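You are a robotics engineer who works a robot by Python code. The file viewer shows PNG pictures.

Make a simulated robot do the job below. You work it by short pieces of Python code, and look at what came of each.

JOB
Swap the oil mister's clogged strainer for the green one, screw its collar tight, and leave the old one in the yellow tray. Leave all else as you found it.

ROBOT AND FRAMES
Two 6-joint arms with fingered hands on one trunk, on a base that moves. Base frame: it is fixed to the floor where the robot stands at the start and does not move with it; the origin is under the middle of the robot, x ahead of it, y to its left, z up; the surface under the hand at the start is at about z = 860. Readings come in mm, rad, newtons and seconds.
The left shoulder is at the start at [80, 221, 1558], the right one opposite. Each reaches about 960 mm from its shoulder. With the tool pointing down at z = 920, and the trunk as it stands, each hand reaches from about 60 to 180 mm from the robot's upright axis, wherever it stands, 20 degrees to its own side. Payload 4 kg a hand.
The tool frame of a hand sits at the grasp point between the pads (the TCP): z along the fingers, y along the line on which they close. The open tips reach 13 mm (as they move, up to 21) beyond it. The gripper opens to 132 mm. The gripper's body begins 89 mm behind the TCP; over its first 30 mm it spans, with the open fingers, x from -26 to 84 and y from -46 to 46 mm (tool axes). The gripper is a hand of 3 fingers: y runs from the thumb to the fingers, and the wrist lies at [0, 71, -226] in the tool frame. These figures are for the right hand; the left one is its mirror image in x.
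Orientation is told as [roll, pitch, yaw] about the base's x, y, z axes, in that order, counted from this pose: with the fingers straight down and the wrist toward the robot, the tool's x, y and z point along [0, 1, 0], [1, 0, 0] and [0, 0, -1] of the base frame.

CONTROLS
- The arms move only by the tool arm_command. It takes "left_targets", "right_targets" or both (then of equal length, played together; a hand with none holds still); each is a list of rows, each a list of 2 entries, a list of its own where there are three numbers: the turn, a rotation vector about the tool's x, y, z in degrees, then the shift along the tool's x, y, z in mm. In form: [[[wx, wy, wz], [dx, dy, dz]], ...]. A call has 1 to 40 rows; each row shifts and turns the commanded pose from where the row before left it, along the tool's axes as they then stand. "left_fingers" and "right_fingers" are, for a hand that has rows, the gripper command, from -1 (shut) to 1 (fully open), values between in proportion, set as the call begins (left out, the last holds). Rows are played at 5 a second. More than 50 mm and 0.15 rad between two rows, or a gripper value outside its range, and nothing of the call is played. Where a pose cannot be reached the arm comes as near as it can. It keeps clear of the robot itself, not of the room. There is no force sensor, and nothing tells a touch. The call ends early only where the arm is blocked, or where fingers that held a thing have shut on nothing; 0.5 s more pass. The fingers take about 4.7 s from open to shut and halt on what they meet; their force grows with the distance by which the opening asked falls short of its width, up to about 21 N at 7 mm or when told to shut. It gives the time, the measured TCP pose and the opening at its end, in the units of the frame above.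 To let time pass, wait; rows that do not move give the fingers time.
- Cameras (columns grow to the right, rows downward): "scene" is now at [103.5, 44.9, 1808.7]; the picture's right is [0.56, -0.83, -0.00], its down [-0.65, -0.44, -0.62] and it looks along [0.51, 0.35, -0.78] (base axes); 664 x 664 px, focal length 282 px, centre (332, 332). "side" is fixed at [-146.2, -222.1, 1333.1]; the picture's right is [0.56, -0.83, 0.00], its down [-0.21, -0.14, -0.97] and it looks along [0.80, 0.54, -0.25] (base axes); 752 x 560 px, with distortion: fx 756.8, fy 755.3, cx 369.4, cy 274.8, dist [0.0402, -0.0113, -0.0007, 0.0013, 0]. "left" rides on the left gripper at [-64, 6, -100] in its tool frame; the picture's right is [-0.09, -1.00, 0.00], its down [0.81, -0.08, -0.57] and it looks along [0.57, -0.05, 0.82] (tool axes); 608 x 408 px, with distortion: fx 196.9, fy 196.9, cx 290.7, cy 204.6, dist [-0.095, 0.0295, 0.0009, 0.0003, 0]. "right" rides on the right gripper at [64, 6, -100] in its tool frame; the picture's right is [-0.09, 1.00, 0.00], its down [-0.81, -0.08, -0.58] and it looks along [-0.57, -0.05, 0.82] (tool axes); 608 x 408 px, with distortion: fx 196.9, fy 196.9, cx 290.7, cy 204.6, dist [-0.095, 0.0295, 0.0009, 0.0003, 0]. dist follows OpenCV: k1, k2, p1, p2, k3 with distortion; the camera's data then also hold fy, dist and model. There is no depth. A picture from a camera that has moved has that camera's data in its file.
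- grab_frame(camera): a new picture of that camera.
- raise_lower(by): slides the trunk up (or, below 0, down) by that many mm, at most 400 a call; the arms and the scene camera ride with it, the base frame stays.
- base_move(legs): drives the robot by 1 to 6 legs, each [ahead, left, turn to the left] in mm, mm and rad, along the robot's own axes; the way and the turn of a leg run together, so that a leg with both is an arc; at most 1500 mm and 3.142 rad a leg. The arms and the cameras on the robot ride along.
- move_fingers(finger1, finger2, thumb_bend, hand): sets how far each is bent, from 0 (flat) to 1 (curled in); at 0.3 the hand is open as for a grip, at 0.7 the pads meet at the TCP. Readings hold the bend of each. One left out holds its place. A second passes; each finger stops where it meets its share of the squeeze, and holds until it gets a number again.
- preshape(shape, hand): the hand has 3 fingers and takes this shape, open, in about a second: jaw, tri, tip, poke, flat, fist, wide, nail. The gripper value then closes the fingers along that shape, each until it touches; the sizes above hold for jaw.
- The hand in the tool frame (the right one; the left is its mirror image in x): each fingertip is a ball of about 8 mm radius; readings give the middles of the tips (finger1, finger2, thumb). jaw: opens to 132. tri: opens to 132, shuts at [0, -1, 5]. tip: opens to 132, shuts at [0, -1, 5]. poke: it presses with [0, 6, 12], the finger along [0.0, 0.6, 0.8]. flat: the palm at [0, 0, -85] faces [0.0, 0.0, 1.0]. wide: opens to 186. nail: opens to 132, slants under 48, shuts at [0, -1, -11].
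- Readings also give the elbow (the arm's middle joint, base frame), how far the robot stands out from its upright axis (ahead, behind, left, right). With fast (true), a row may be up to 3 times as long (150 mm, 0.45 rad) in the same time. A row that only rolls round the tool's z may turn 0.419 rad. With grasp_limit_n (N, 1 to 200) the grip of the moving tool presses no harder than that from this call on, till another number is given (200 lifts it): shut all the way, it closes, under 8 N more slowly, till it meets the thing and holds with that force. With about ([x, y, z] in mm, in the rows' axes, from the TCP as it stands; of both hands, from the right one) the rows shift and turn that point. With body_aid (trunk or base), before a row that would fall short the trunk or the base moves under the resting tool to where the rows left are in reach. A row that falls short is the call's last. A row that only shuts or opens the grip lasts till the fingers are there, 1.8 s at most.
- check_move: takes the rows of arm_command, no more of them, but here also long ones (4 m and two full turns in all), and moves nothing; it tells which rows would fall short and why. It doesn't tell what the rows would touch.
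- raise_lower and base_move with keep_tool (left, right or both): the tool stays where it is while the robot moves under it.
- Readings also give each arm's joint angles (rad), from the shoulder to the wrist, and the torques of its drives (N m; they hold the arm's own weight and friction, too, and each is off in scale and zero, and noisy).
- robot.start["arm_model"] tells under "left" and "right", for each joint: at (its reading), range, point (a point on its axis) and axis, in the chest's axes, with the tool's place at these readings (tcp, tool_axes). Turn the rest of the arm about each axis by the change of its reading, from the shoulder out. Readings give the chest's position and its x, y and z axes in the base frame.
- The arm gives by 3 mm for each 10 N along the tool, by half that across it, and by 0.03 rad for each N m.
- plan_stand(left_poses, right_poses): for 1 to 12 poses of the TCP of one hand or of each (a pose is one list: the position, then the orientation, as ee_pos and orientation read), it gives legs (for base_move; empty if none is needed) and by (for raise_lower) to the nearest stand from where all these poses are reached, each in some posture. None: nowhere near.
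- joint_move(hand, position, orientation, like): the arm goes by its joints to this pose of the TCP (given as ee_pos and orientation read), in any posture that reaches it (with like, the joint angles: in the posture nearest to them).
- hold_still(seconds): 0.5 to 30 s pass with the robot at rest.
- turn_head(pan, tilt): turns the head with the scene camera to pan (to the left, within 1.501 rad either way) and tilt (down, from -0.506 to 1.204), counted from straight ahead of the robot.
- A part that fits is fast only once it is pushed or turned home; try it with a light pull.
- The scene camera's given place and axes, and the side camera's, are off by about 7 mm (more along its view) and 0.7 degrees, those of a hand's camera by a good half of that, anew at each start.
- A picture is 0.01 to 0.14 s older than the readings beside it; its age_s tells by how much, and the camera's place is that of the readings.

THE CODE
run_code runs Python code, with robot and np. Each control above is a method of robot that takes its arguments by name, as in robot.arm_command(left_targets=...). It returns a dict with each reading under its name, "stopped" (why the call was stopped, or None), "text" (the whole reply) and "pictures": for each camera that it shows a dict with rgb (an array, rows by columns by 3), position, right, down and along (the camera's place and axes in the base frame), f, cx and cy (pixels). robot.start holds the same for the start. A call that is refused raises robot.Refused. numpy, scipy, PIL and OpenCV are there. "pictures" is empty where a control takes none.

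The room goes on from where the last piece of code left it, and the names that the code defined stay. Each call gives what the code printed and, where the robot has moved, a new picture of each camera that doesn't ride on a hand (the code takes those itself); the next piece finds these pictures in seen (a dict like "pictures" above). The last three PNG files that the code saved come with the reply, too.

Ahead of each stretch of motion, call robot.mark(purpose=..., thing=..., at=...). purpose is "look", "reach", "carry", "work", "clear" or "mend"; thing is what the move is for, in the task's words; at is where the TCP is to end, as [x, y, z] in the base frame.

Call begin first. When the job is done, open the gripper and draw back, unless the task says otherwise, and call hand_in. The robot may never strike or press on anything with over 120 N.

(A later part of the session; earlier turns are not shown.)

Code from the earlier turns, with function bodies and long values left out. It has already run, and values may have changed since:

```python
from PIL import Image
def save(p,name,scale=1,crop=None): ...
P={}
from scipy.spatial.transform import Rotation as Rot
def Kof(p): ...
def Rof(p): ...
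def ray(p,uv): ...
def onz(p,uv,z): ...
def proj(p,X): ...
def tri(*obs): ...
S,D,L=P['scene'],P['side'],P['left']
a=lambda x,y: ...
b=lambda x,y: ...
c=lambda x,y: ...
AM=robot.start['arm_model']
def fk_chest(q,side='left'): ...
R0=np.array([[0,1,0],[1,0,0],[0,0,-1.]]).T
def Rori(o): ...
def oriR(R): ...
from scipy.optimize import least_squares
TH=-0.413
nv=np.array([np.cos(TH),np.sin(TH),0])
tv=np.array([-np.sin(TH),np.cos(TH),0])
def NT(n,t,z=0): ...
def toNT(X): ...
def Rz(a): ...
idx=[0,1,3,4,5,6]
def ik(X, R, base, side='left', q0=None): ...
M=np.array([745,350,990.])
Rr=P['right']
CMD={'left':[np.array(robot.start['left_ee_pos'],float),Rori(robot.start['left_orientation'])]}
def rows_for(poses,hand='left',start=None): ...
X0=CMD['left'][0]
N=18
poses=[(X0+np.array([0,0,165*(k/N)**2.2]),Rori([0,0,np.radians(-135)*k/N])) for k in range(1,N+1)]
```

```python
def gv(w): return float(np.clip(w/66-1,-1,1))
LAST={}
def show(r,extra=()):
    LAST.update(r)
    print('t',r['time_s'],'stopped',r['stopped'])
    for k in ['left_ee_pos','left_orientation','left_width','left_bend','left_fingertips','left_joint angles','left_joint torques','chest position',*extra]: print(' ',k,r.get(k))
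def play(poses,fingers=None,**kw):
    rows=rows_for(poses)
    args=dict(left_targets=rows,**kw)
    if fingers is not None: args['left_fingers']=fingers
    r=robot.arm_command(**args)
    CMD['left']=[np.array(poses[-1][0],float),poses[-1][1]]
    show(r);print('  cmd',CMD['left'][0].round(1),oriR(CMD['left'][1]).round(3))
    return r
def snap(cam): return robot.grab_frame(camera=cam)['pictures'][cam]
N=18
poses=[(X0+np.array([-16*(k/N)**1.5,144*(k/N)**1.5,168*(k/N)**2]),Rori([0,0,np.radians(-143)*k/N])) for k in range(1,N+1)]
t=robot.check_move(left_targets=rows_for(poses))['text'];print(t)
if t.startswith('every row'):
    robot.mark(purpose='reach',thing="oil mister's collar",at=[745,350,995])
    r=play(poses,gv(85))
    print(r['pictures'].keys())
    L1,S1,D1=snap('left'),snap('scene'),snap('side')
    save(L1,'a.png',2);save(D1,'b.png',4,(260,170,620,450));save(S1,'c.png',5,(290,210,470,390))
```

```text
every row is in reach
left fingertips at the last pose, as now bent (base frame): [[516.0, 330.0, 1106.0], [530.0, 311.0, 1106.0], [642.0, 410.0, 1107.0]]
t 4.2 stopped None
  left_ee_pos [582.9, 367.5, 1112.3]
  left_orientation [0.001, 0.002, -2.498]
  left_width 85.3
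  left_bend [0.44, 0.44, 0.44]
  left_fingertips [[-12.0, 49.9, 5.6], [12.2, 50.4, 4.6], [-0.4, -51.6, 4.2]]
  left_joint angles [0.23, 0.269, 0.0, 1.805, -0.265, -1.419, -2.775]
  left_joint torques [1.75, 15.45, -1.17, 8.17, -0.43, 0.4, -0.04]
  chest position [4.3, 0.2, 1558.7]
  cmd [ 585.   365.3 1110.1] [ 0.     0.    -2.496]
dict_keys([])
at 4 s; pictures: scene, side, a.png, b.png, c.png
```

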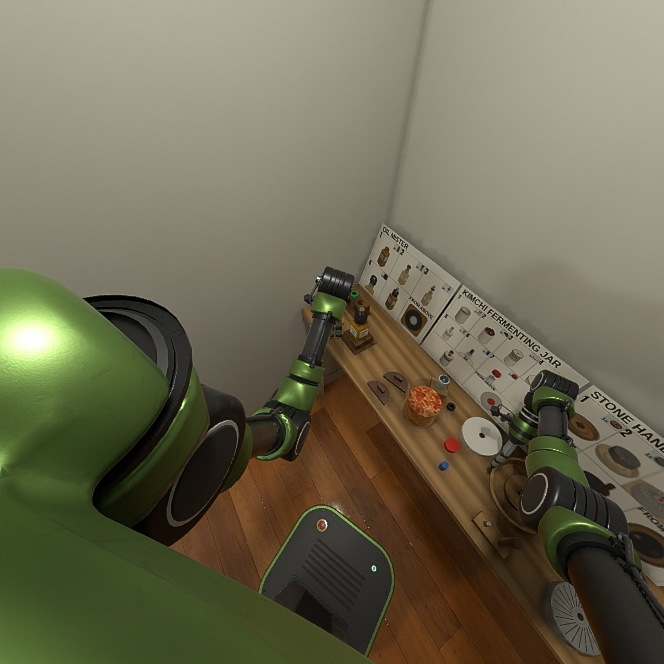

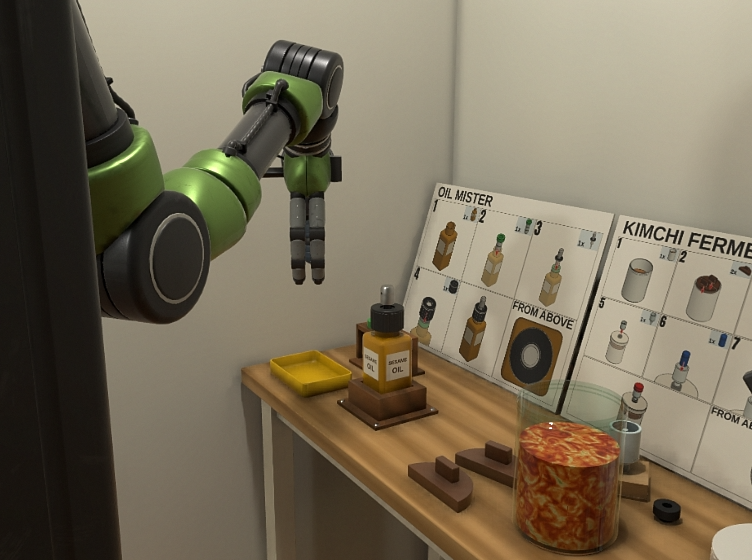

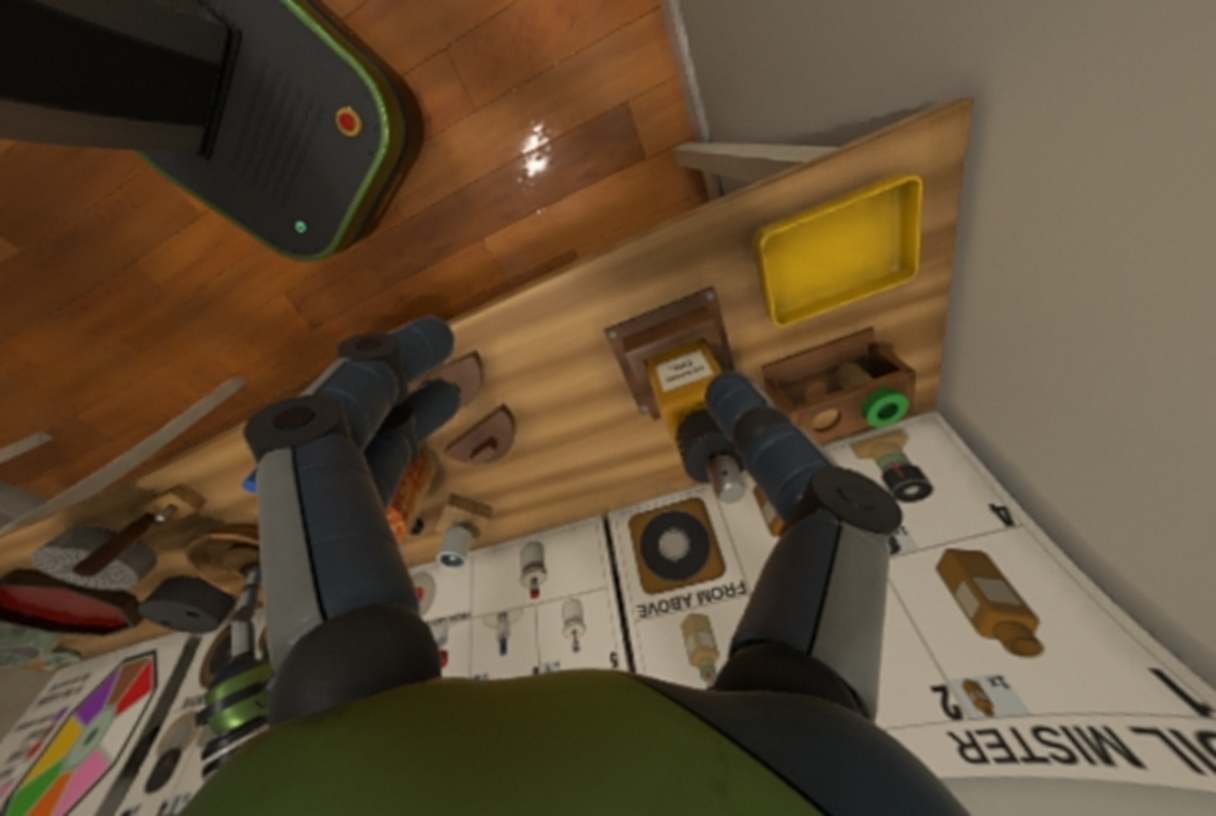

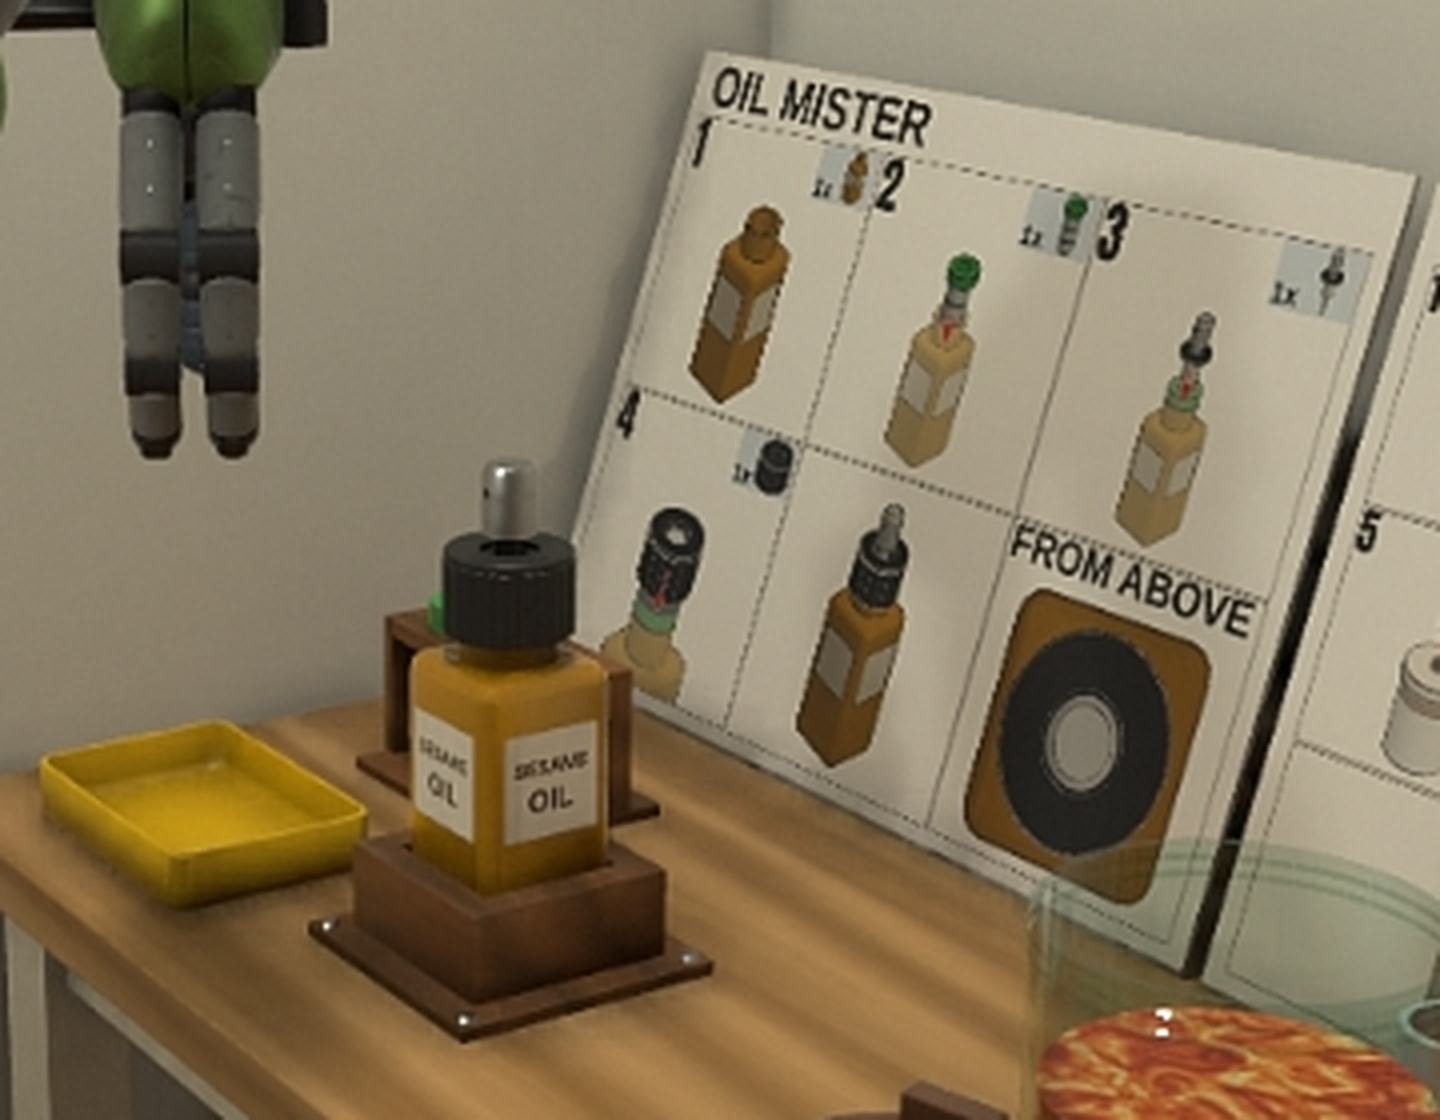

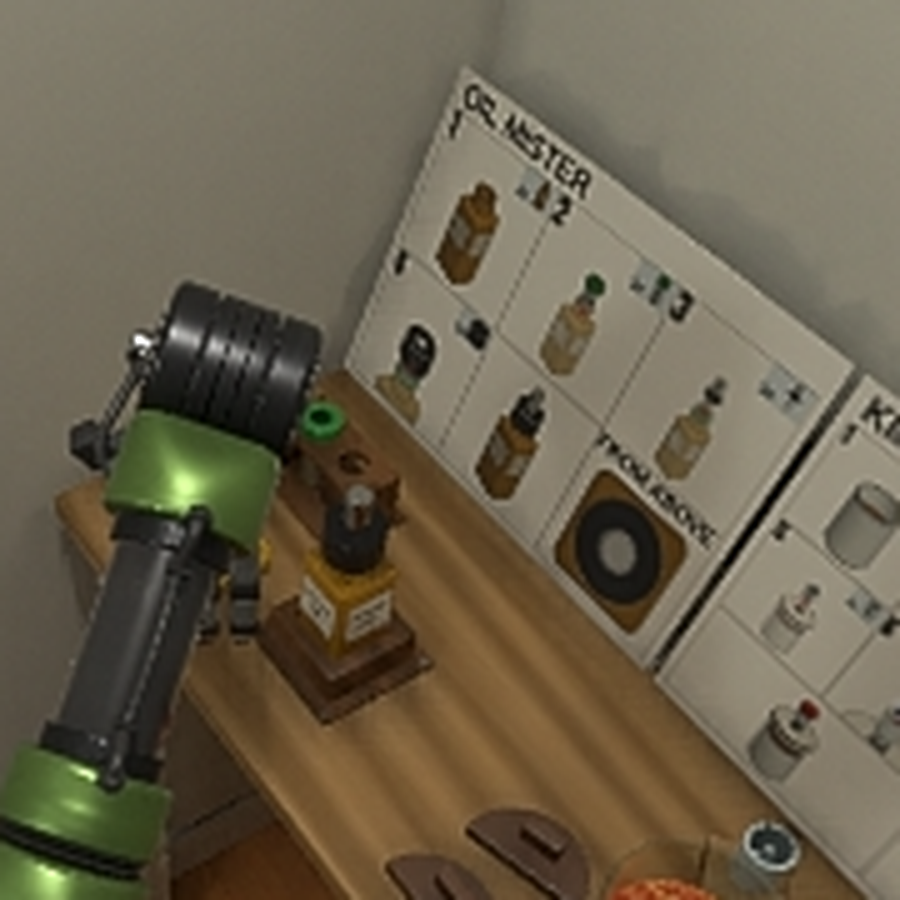

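```python
b1=lambda x,y:(260+x/4-.5,170+y/4-.5)
def T(name,*o):
    X,e=tri(*o);print(name,X,toNT(X).round(1),e);return X
T('pump top',(S1,a(360,495)),(D1,b1(510,464)),(L1,c(731,492)))
T('pump top DL',(D1,b1(510,464)),(L1,c(731,492)))
T('screw FR',(D1,b1(465,1021)),(L1,c(613,334)),(L,c(462,451)))
T('screw FL',(D1,b1(329,927)),(L1,c(709,296)),(L,c(421,535)))
T('screw BR',(D1,b1(690,960)),(L1,c(645,409)))
T('green',(S1,a(322,418)),(L1,c(886,410)),(L,c(148,649)))
T('hole',(S1,a(354,462)),(L1,c(826,418)),(L,c(156,600)))
T('corner',(S1,a(57,497)),(L1,c(972,100)),(D,b(5,597)))
print('wall',[toNT(onz(L1,c(*u),0)).round() for u in [(662,10),(695,140)]])
def leg_to(cur,tgt):
    th=tgt[2]-cur[2];d=Rz(-cur[2])[:2,:2]@(np.array(tgt[:2])-cur[:2])
    A=np.array([[np.sin(th),-(1-np.cos(th))],[1-np.cos(th),np.sin(th)]])/th
    return [*np.linalg.solve(A,d),th]
B=NT(-135,408);cur=np.array(LAST['robot x, y, heading']);leg=leg_to(cur,[B[0],B[1],-0.68]);print(cur,leg)
for s in np.linspace(.01,1,9):
    th=leg[2]*s;A=np.array([[np.sin(th),-(1-np.cos(th))],[1-np.cos(th),np.sin(th)]])/th
    p=np.r_[cur[:2]+A@(np.array(leg[:2])*s),0]
    print([toNT(p+Rz(th)@np.array(v)).round()[:2] for v in [(0,0,0),(522,-222,0),(674,-222,0),(603,-138,0),(580,366,0)]])
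```

```text
pump top [ 741.3  345.6 1046.6] [ 540.3  614.1 1046.6] [10.6, 0.8, 10.0]
pump top DL [ 732.8  342.4 1045.5] [ 533.8  607.7 1045.5] [3.4, 3.4]
screw FR [666.1 318.3 864.4] [482.3 558.9 864.4] [3.1, 1.9, 3.0]
screw FL [703.7 404.3 864.8] [482.3 652.7 864.8] [2.9, 1.9, 2.7]
screw BR [758.2 278.4 861.4] [582.7 559.3 861.4] [2.2, 2.2]
green [887.9 463.3 935.3] [627.3 780.7 935.3] [17.5, 10.9, 9.8]
hole [866.8 418.  923.9] [626.2 730.8 923.9] [17.8, 11.4, 8.5]
corner [748.6 648.9 851.3] [425.2 894.8 851.3] [14.8, 12.8, 2.3]
wall [array([157., 875.,   0.]), array([437., 874.,   0.])]
[ 3.4    1.5   -0.001] [np.float64(-109.89406263778334), np.float64(422.22207063395626), np.float64(-0.679)]
[array([-0.,  6.]), array([567.,   8.]), array([707.,  69.]), array([608., 118.]), array([388., 572.])]
[array([-31.,  50.]), array([534.,   5.]), array([678.,  53.]), array([584., 110.]), array([403., 581.])]
[array([-59.,  97.]), array([501.,   4.]), array([648.,  40.]), array([560., 105.]), array([418., 589.])]
[array([-83., 145.]), array([467.,   6.]), array([618.,  29.]), array([535., 101.]), array([434., 596.])]
[array([-102.,  196.]), array([434.,  11.]), array([586.,  21.]), array([509., 100.]), array([451., 601.])]
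[array([-117.,  247.]), array([402.,  18.]), array([554.,  16.]), array([484., 101.]), array([468., 605.])]
[array([-128.,  300.]), array([370.,  28.]), array([521.,  13.]), array([459., 104.]), array([485., 608.])]
[array([-134.,  354.]), array([339.,  41.]), array([489.,  14.]), array([434., 109.]), array([503., 609.])]
[array([-135.,  408.]), array([310.,  56.]), array([457.,  16.]), array([410., 116.]), array([520., 609.])]
at 4 s; pictures: none, as the robot has not moved
```

```python
B=NT(-167,470);leg=[float(v) for v in leg_to(cur,[B[0],B[1],-0.76])];print(B,leg)
robot.mark(purpose='reach',thing="oil mister's collar",at=[733,342,1000])
r=robot.base_move(legs=[leg]);show(r,['robot x, y, heading','right_ee_pos'])
CMD['left']=[np.array(r['left_ee_pos'],float),Rori(r['left_orientation'])]
print(toNT(r['left_ee_pos']))
L2,S2,D2=snap('left'),snap('scene'),snap('side')
save(L2,'a.png',2);save(D2,'b.png',4,(260,170,620,450))
```

```text
[ 35.68 497.51   0.  ] [-158.004679602285, 484.05857797668, -0.759]
t 7.5 stopped None
  left_ee_pos [707.4, 347.6, 1112.0]
  left_orientation [0.002, 0.001, 3.019]
  left_width 85.3
  left_bend [0.44, 0.44, 0.44]
  left_fingertips [[-12.0, 49.9, 5.6], [12.2, 50.4, 4.6], [-0.4, -51.6, 4.2]]
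  left_joint angles [0.23, 0.271, 0.0, 1.803, -0.265, -1.421, -2.773]
  left_joint torques [2.61, 14.92, -1.33, 8.78, -0.37, 0.36, -0.11]
  chest position [36.6, 487.2, 1558.2]
  robot x, y, heading [32.6, 495.4, -0.764]
  right_ee_pos [310.4, -85.6, 942.5]
[ 508.41   602.295 1112.   ]
at 7 s; pictures: scene, side, a.png, b.png
```

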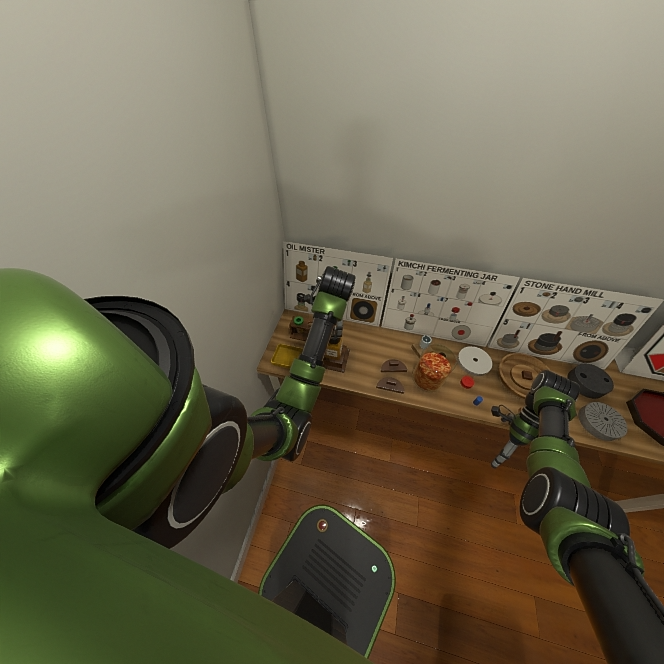

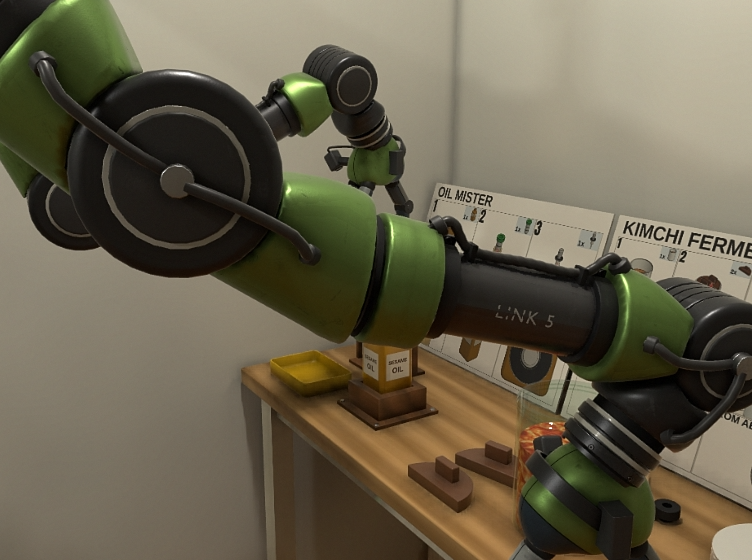

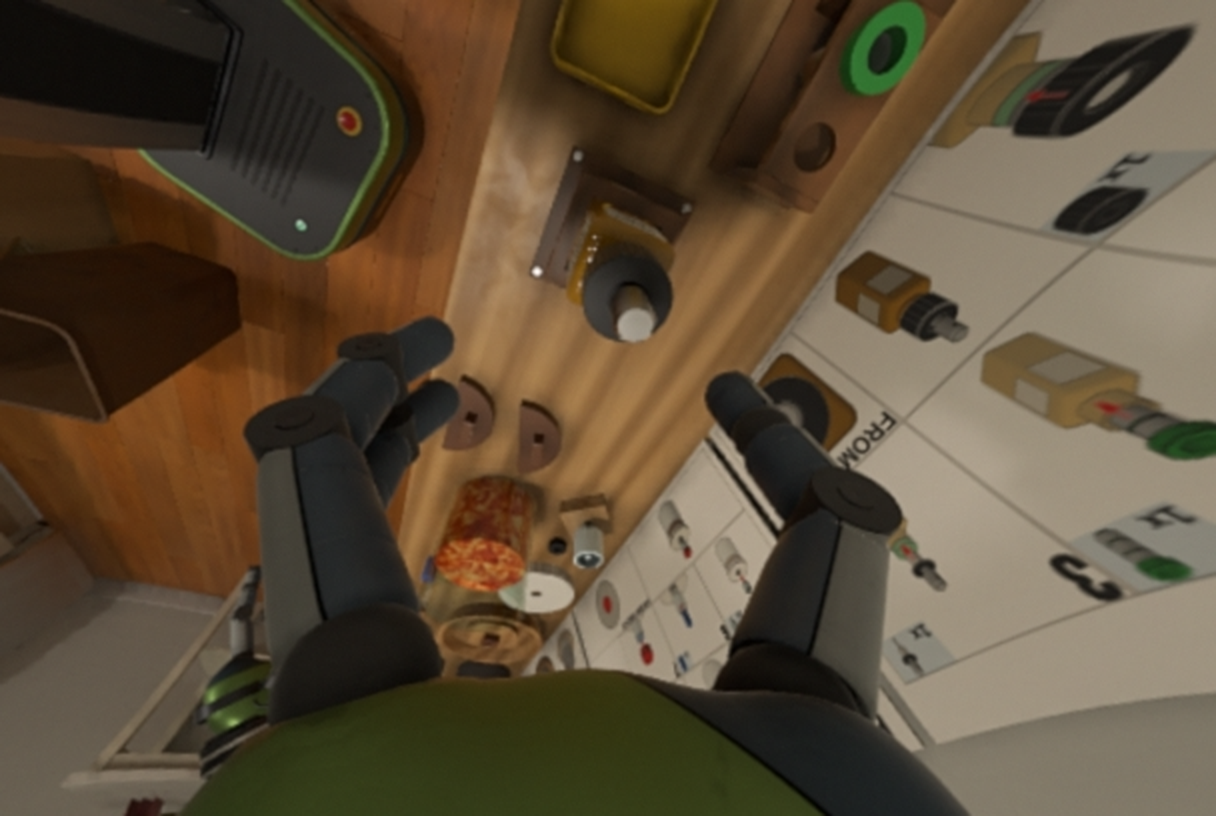

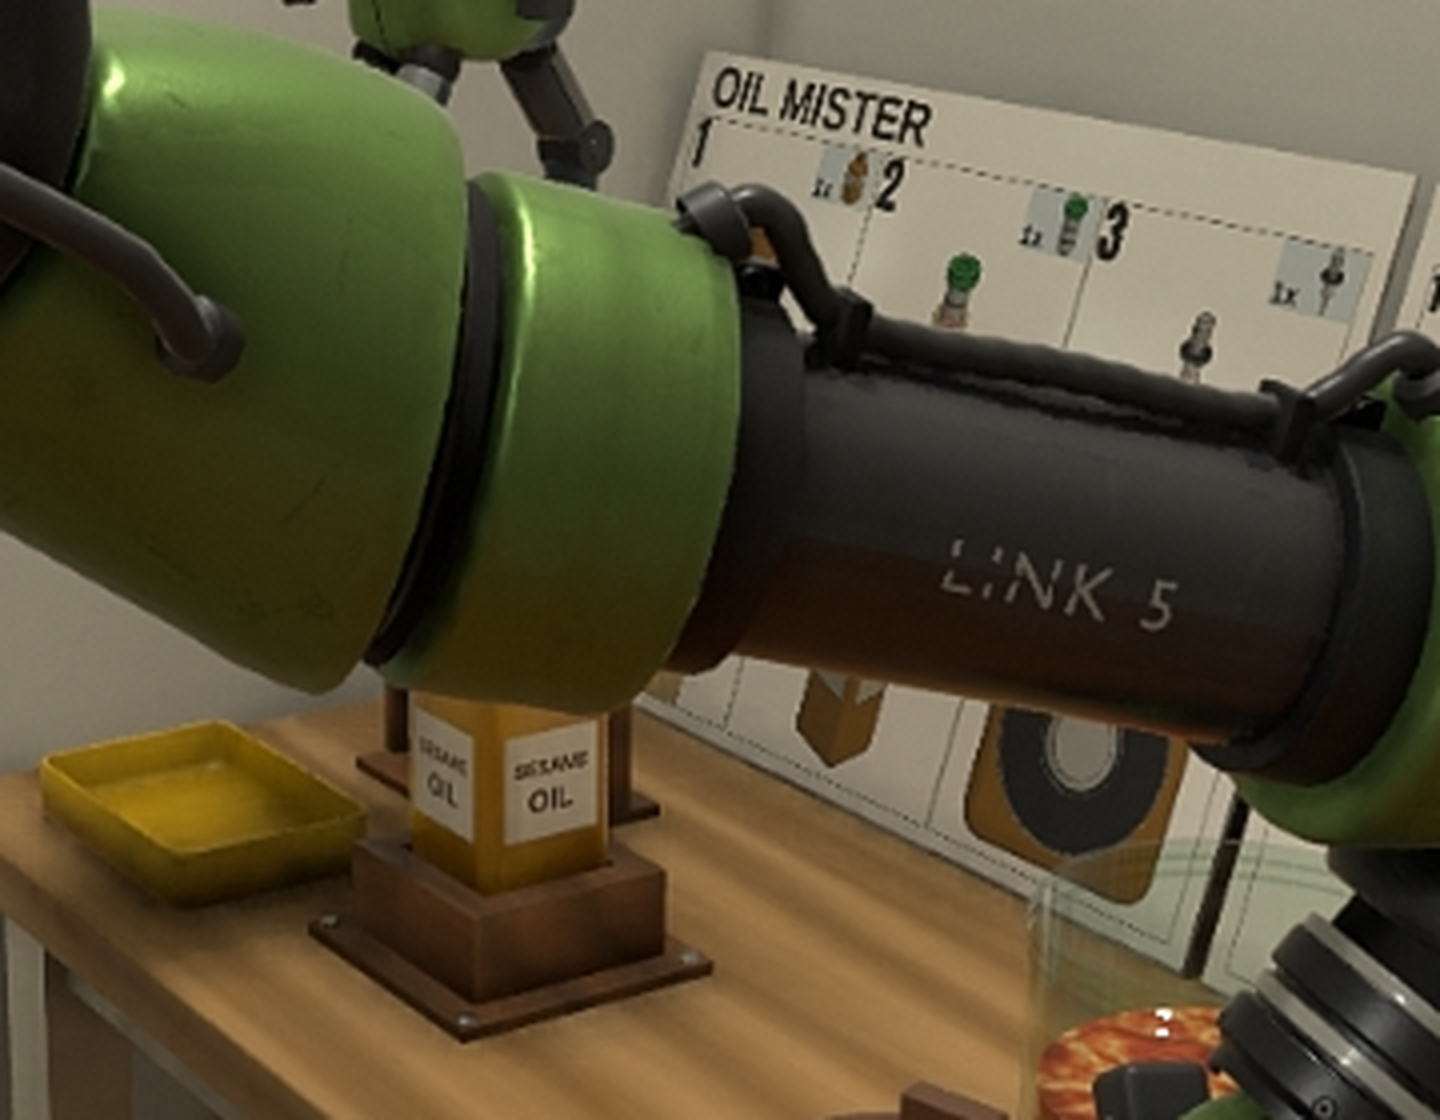

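```python
from PIL import ImageDraw
def snapn(cam,n=3):
    rs=[robot.grab_frame(camera=cam) for _ in range(n)]
    p=dict(rs[-1]['pictures'][cam]);p['rgb']=np.mean([x['pictures'][cam]['rgb'] for x in rs],0).round().astype(np.uint8)
    p['ee']=np.array(rs[-1].get('left_ee_pos',LAST['left_ee_pos']),float);p['ori']=rs[-1].get('left_orientation',LAST['left_orientation'])
    p['tips']=np.array(rs[-1].get('left_fingertips',LAST['left_fingertips']))
    return p
def zoom(p,box,s,name=None,curves=(),pts=(),gamma=0.75):
    arr=(255*(p['rgb']/255.)**gamma).astype(np.uint8)
    im=Image.fromarray(arr).crop(box);im=im.resize((im.width*s,im.height*s),Image.BICUBIC);d=ImageDraw.Draw(im)
    f=lambda u:((u[0]+.5-box[0])*s,(u[1]+.5-box[1])*s)
    cols=['red','cyan','lime','magenta','yellow','blue','orange','white']
    for i,cu in enumerate(curves):
        for u in cu:
            x,y=f(u);d.ellipse([x-1,y-1,x+1,y+1],fill=cols[i%8])
    for u in pts:
        x,y=f(u);d.line([x-7,y,x+7,y],fill='red');d.line([x,y-7,x,y+7],fill='red')
    if name: im.save(name)
    return im
def Z(box,s): return lambda x,y:(box[0]+x/s-.5,box[1]+y/s-.5)
L2=snapn('left');print(L2['ee'],L2['ori'],L2['position'])
T('screw FR',(L2,c(537,271)),(L1,c(613,334)),(L,c(462,451)))
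T('screw FL',(L2,c(577,156)),(L1,c(709,296)),(L,c(421,535)))
T('pump top',(L2,c(635,322)),(L1,c(731,492)))
T('green',(L2,c(888,48)),(L1,c(886,410)),(L,c(148,649)))
T('hole',(L2,c(814,147)),(L1,c(826,418)),(L,c(156,600)))
zoom(L2,(250,60,370,190),9,'a.png')
zoom(L1,(290,130,470,260),7,'b.png')
zoom(D1,(325,275,450,440),8,'c.png')
```

```text
[ 707.4  347.6 1112. ] [0.002, 0.001, 3.019] [ 709.2  414.  1211.7]
screw FR [665.8 320.  863.8] [481.4 560.3 863.8] [0.7, 1.6, 2.2]
screw FL [703.8 406.7 863.8] [481.4 655.  863.8] [0.9, 1.6, 2.1]
pump top [ 730.9  344.  1043.1] [ 531.4  608.4 1043.1] [0.1, 0.1]
green [874.9 457.5 934.5] [617.7 770.2 934.5] [2.3, 1.4, 2.7]
hole [854.3 412.9 922.9] [616.8 721.1 922.9] [1.9, 0.9, 1.4]
at 7 s; pictures: a.png, b.png, c.png
```

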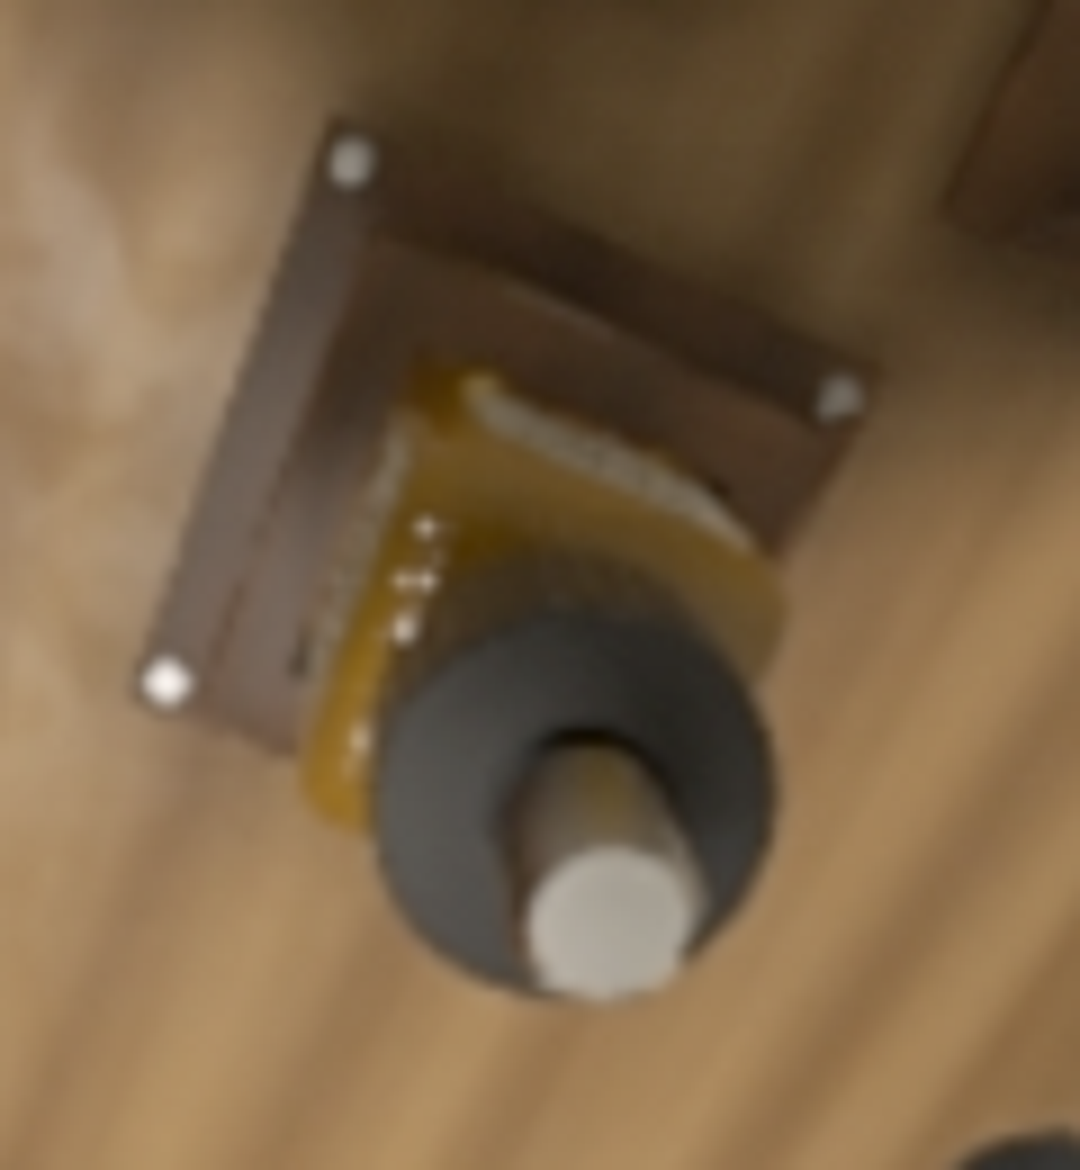

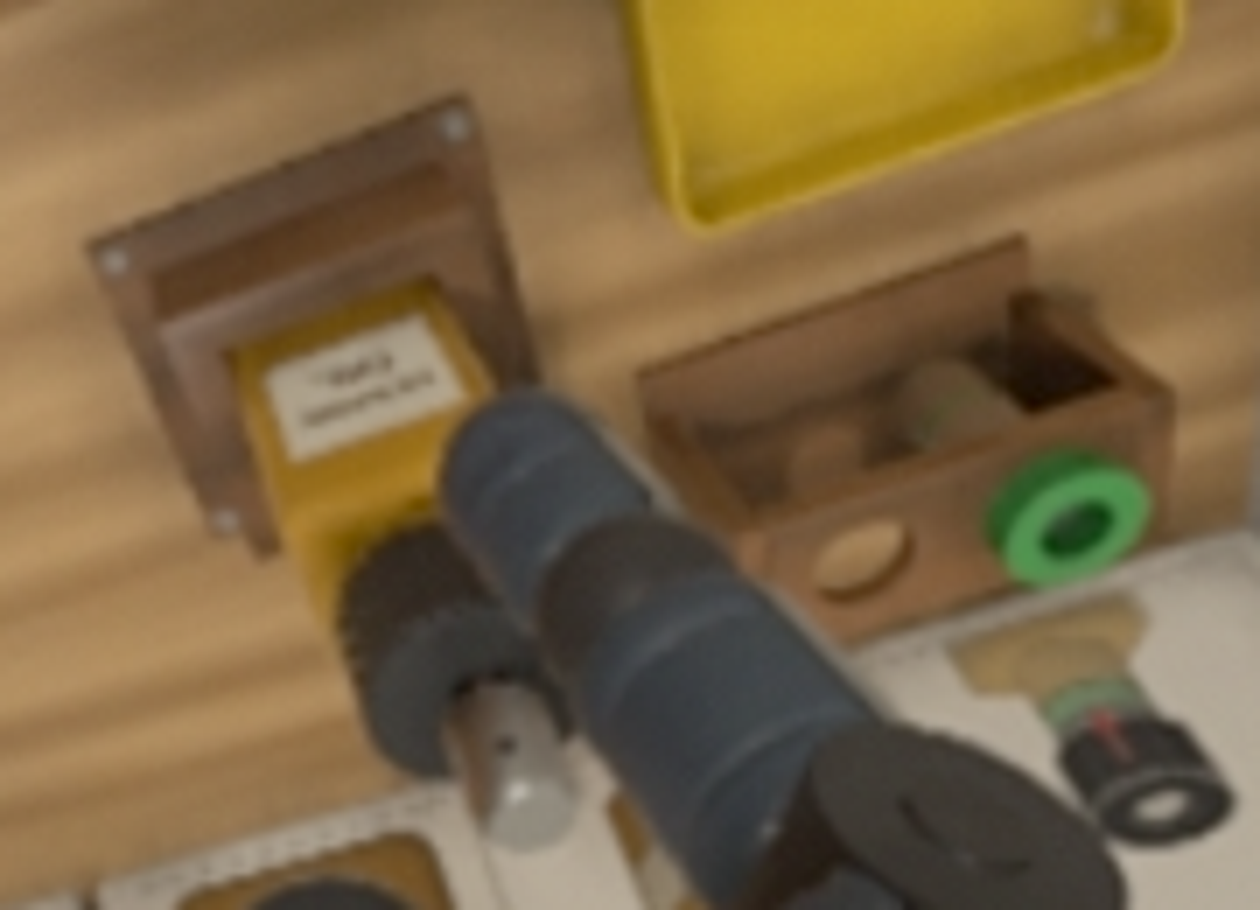

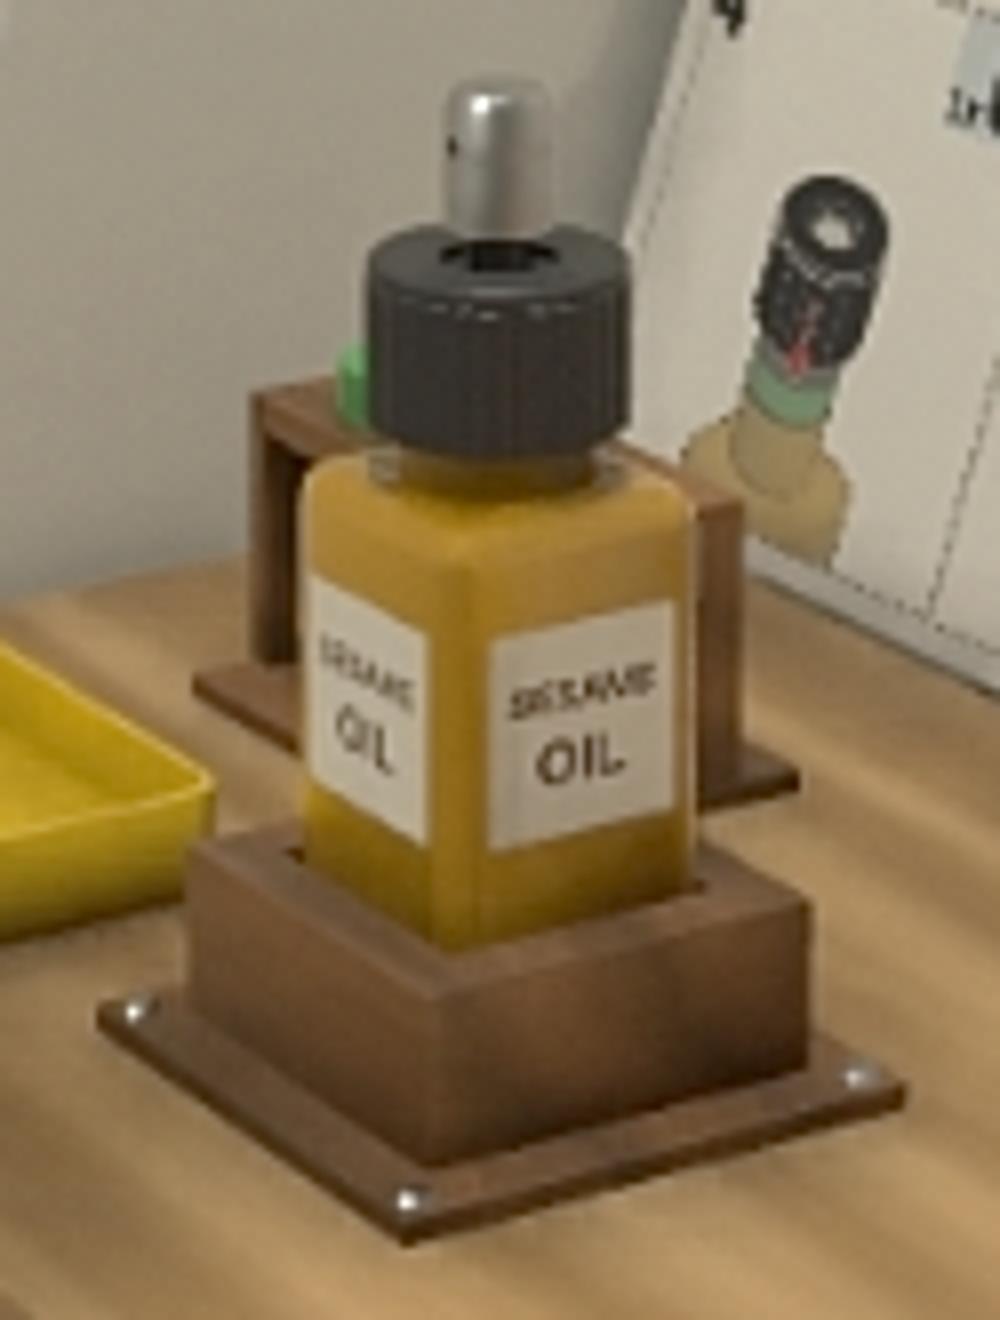

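```python
L['ee']=np.array(robot.start['left_ee_pos']);L['ori']=robot.start['left_orientation'];L['tips']=np.array(robot.start['left_fingertips'])
L1['ee']=np.array([582.9,367.5,1112.3]);L1['ori']=[0.001,0.002,-2.498];L1['tips']=L2['tips']
def ball(p,C,r,n=40):
    v=np.array(C)-p['position'];d=np.linalg.norm(v);v/=d
    e1=np.cross(v,[0.3,.2,1]);e1/=np.linalg.norm(e1);e2=np.cross(v,e1);t=np.linspace(0,2*np.pi,n,endpoint=False)
    rr=r*d/np.sqrt(d*d-r*r)
    return proj(p,C+rr*(np.outer(np.cos(t),e1)+np.outer(np.sin(t),e2)))
def circ(p,C,r,n=48,ax=None):
    t=np.linspace(0,2*np.pi,n,endpoint=False);e1=np.array([1,0,0.]);e2=np.array([0,1,0.])
    if ax is not None:
        ax=np.array(ax)/np.linalg.norm(ax);e1=np.cross(e2,ax);e1/=np.linalg.norm(e1);e2=np.cross(ax,e1)
    return proj(p,np.array(C)+r*(np.outer(np.cos(t),e1)+np.outer(np.sin(t),e2)))
def tipsW(p): return p['ee']+p['tips']@Rori(p['ori']).T
for p in [L,L1,L2]:
    R=Rori(p['ori']);print(R.T@(p['position']-p['ee']),(Rof(p)@R).ravel())
zoom(L,(140,140,440,250),5,'a.png',[ball(L,C,8) for C in tipsW(L)],gamma=.6)
zoom(L2,(150,140,420,250),6,'b.png',[ball(L2,C,8) for C in tipsW(L2)],gamma=.6)
zoom(D1,(280,230,340,300),14,'c.png',[ball(D1,C,8) for C in tipsW(L1)],gamma=.6)
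```

```text
[-63.302   5.099 -99.48 ] [-0.095 -0.995 -0.001  0.814 -0.078 -0.575  0.573 -0.056  0.818]
[-63.202   5.197 -98.774] [-0.095 -0.996  0.     0.815 -0.078 -0.575  0.572 -0.054  0.818]
[-65.922   6.234 -99.838] [-0.093 -0.996  0.002  0.816 -0.077 -0.572  0.57  -0.052  0.82 ]
at 7 s; pictures: a.png, b.png, c.png
```

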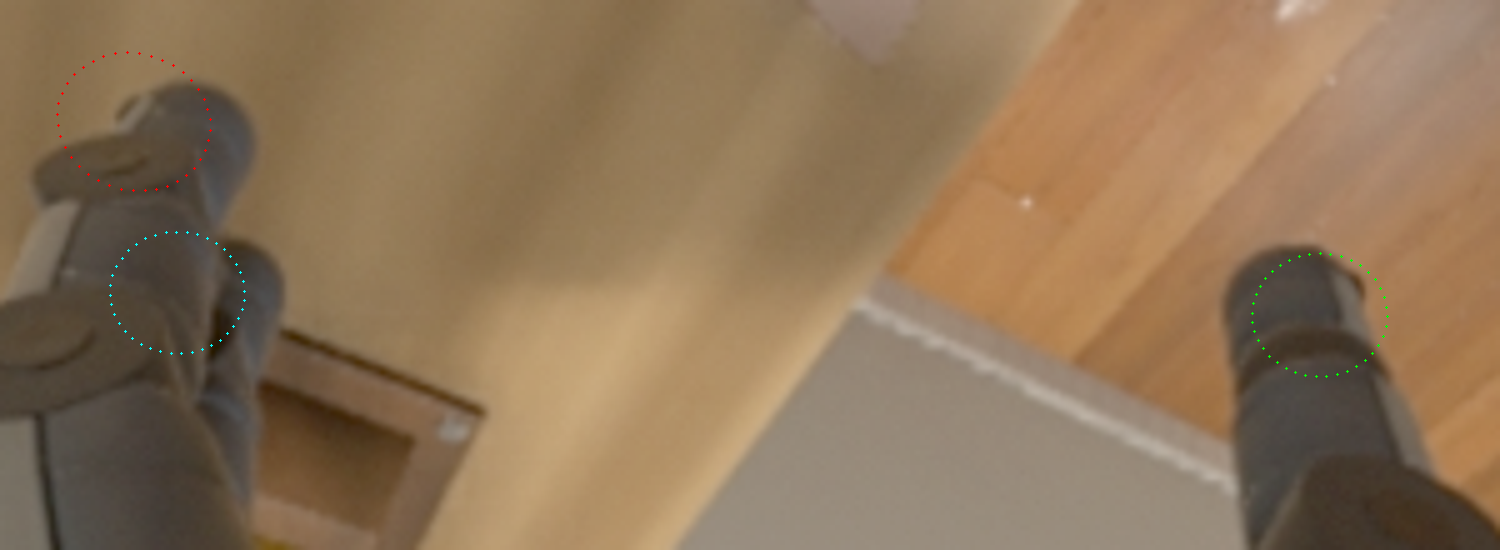

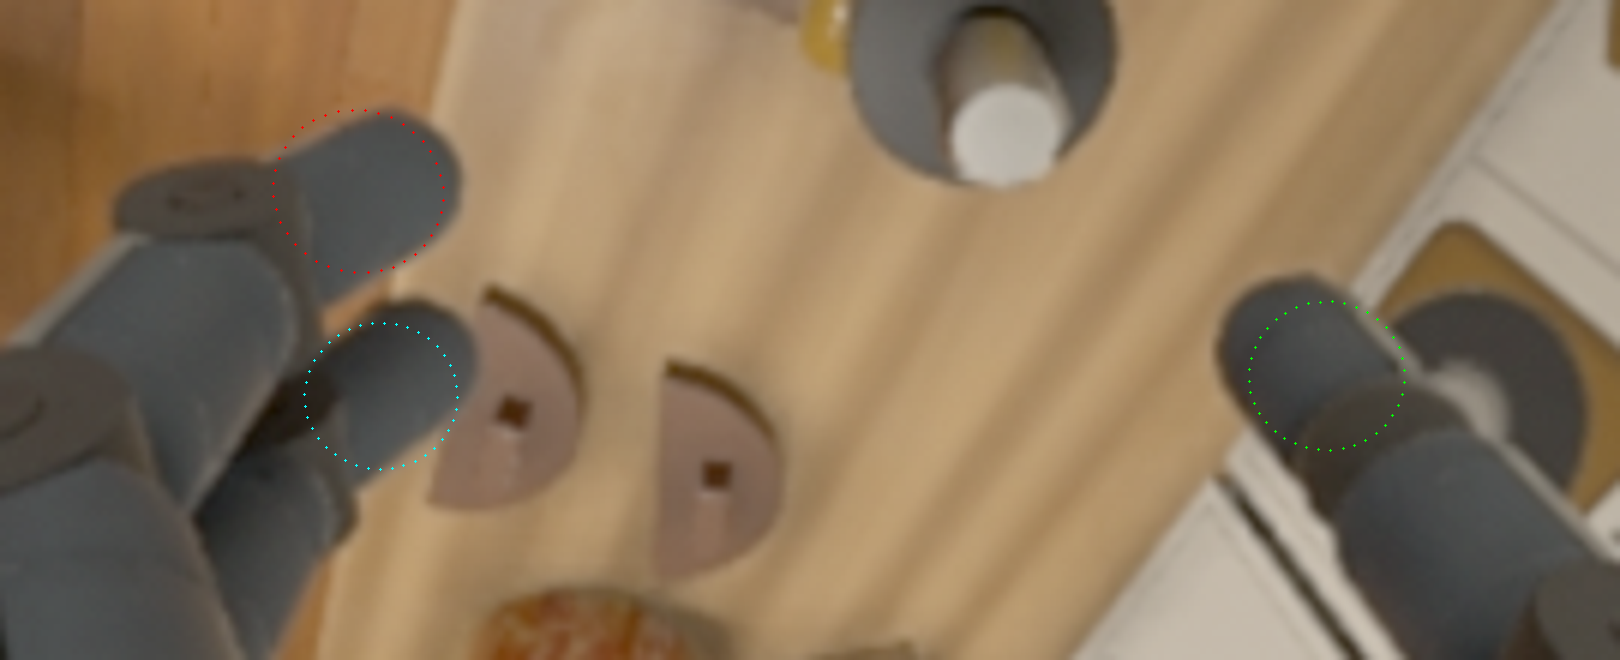

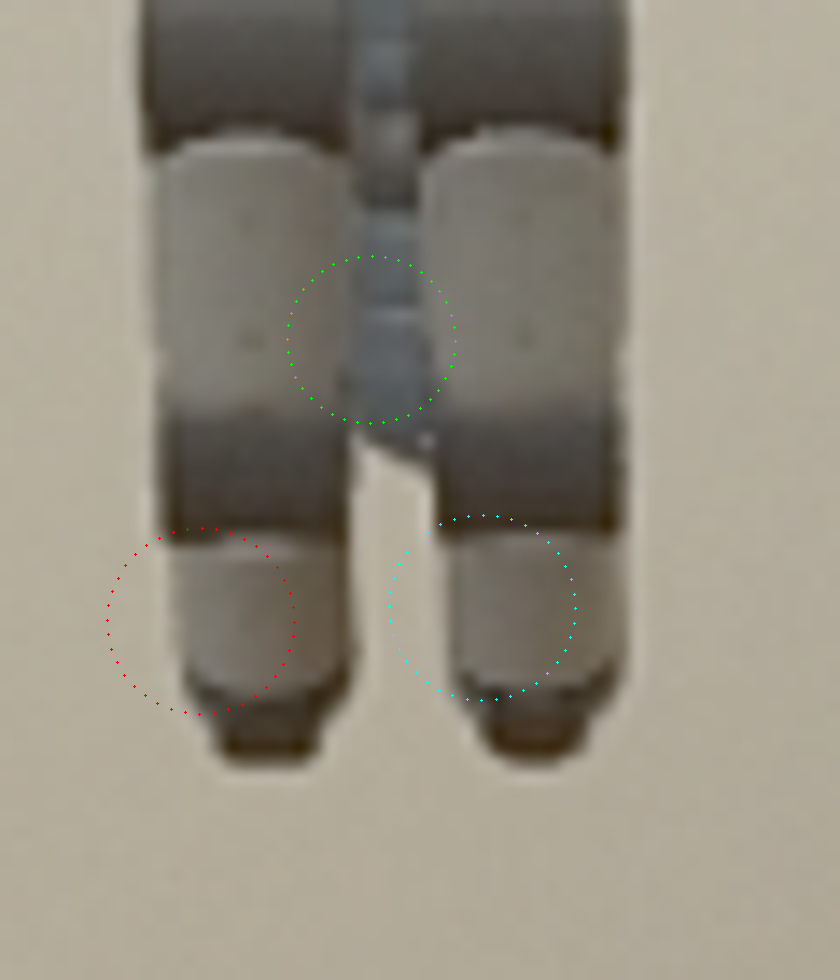

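```python
z2=Z((250,60,370,190),9);z1=Z((290,130,470,260),7);zd=Z((325,275,450,440),8);z0=Z((0,200,250,408),5)
RCT=np.mean([Rof(p)@Rori(p['ori']) for p in [L,L1,L2]],0);u,_,vt=np.linalg.svd(RCT);RCT=u@vt  # rows: cam axes in the tool frame
CT=np.array([-64,5.8,-99.7])
def toolpose(p):
    R=Rof(p).T@RCT;u,_,vt=np.linalg.svd(R);R=u@vt
    return p['position']-R@CT,R
for p in [L,L1,L2]: print(toolpose(p)[0],p['ee'],oriR(toolpose(p)[1]))
def corr(p,x):
    q=dict(p);R=Rof(p);q['position']=np.array(p['position'])+R.T@x[:3]
    R2=Rot.from_rotvec(x[3:6]).as_matrix()@R;q['right'],q['down'],q['along']=R2;return q
IM={'L':L,'L1':L1,'L2':L2,'D':D1}
OBS=[('FL','L2',z2(351,161)),('FR','L2',z2(167,683)),('BL','L2',z2(840,398)),('PT','L2',z2(610,922)),
('FR','L1',z1(114,262)),('FL','L1',z1(454,123)),('BR','L1',z1(226,521)),('PT','L1',z1(532,812)),('G','L1',z1(1076,528)),('H','L1',z1(865,559)),
('FL','D',zd(136,1013)),('FR','D',zd(411,1201)),('BR','D',zd(858,1078)),('PT','D',zd(500,88)),
('FR','L',z0(1155,128)),('FL','L',z0(1053,340)),('G','L',z0(365,627)),('H','L',z0(391,499)),
('G','L2',c(888,48)),('H','L2',c(814,147))]
OBS=[o for o in OBS if o[0]!='BL']
zf=Z((280,230,340,300),14)
FIX=[('D',zf(264,660),toolpose(L1)[0]+toolpose(L1)[1]@np.array([-12,50.2,5])),('D',zf(537,655),toolpose(L1)[0]+toolpose(L1)[1]@np.array([12,50.2,5]))]
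def BA(extra=None,pn=0.6):
    names=sorted({o[0] for o in OBS});ims=[k for k in IM if k!='D']
    X0=np.array([tri(*[(IM[o[1]],o[2]) for o in OBS if o[0]==n])[0] for n in names])
    def unpack(v):
        cams={'D':corr(IM['D'],v[6:12])}
        for i,k in enumerate(ims): cams[k]=corr(IM[k],v[:6]+v[12+6*i:18+6*i])
        return cams,dict(zip(names,v[12+6*len(ims):].reshape(-1,3)))
    def f(v):
        cams,X=unpack(v)
        r=[(proj(cams[o[1]],X[o[0]])[0]-o[2])/0.4 for o in OBS]+[(proj(cams[k],W)[0]-uv)/1.0 for k,uv,W in FIX]
        r+=[v[:3]/2.5,v[3:6]/0.005,v[6:9]/6,v[9:12]/0.009]
        for i in range(len(ims)): r+=[v[12+6*i:15+6*i]/pn,v[15+6*i:18+6*i]/0.0015]
        if extra: r+=extra(v,cams,X)
        return np.concatenate(r)
    s=least_squares(f,np.r_[np.zeros(12+6*len(ims)),X0.ravel()],x_scale='jac',loss='soft_l1')
    sd=np.sqrt(np.diag(np.linalg.inv(s.jac.T@s.jac)))
    cams,X=unpack(s.x);print('hand',s.x[:6],sd[:6]);print('side',s.x[6:12]);print('max res',np.abs(s.fun[:2*len(OBS)]).max()*.4,'rms',np.sqrt(np.mean(s.fun[:2*len(OBS)]**2))*.4)
    for i,n in enumerate(names): print(n,X[n].round(1),toNT(X[n]).round(1),sd[12+6*len(ims)+3*i:][:3].round(1))
    return s.x[:6],s.x[6:12],cams,X
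xh,xs,cams,PX=BA()
print('plate centre',(PX['FL']+PX['BR'])/2)
T('collar top',(cams['L2'],z2(575,806)),(cams['D'],zd(499,260)))
C=np.r_[PX['PT'][:2],0]
cv=lambda p:[circ(p,C+[0,0,1011],23.3),circ(p,C+[0,0,981],23.3),circ(p,C+[0,0,1043],8)]
zoom(cams['L2'],(250,60,370,190),9,'a.png',cv(cams['L2']));zoom(cams['D'],(325,275,450,440),8,'b.png',cv(cams['D']))
```

```text
[600.085 222.124 941.974] [601.  221.3 942.1] [ 0.004 -0.001  0.001]
[ 583.945  367.18  1111.432] [ 582.9  367.5 1112.3] [ 0.002  0.002 -2.498]
[ 706.979  349.8   1111.985] [ 707.4  347.6 1112. ] [-0.    -0.001  3.017]
hand [-1.363  2.125 -7.901  0.001 -0.002 -0.003] [1.13  1.248 2.354 0.003 0.004 0.005]
side [-0.04  -1.284  3.951 -0.002  0.005  0.   ]
max res 0.6633999999580737 rms 0.19770156197545793
BR [754.2 281.5 868.2] [577.8 560.6 868.2] [1.6 1.2 2.7]
FL [705.1 409.1 867.6] [481.6 657.7 867.6] [1.4 1.7 2.5]
FR [666.1 320.4 868.2] [481.5 560.8 868.2] [0.9 1.1 2.4]
G [878.8 459.8 939.9] [620.4 773.9 939.9] [3.2 2.1 2.3]
H [857.8 414.  928. ] [619.6 723.5 928. ] [2.8 1.7 2.2]
PT [ 730.4  345.1 1051. ] [ 530.5  609.2 1051. ] [1.1 0.9 1.7]
plate centre [729.677 345.292 867.919]
collar top [ 730.4  345.6 1019.3] [ 530.3  609.7 1019.3] [0.6, 0.6]
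at 7 s; pictures: a.png, b.png
```

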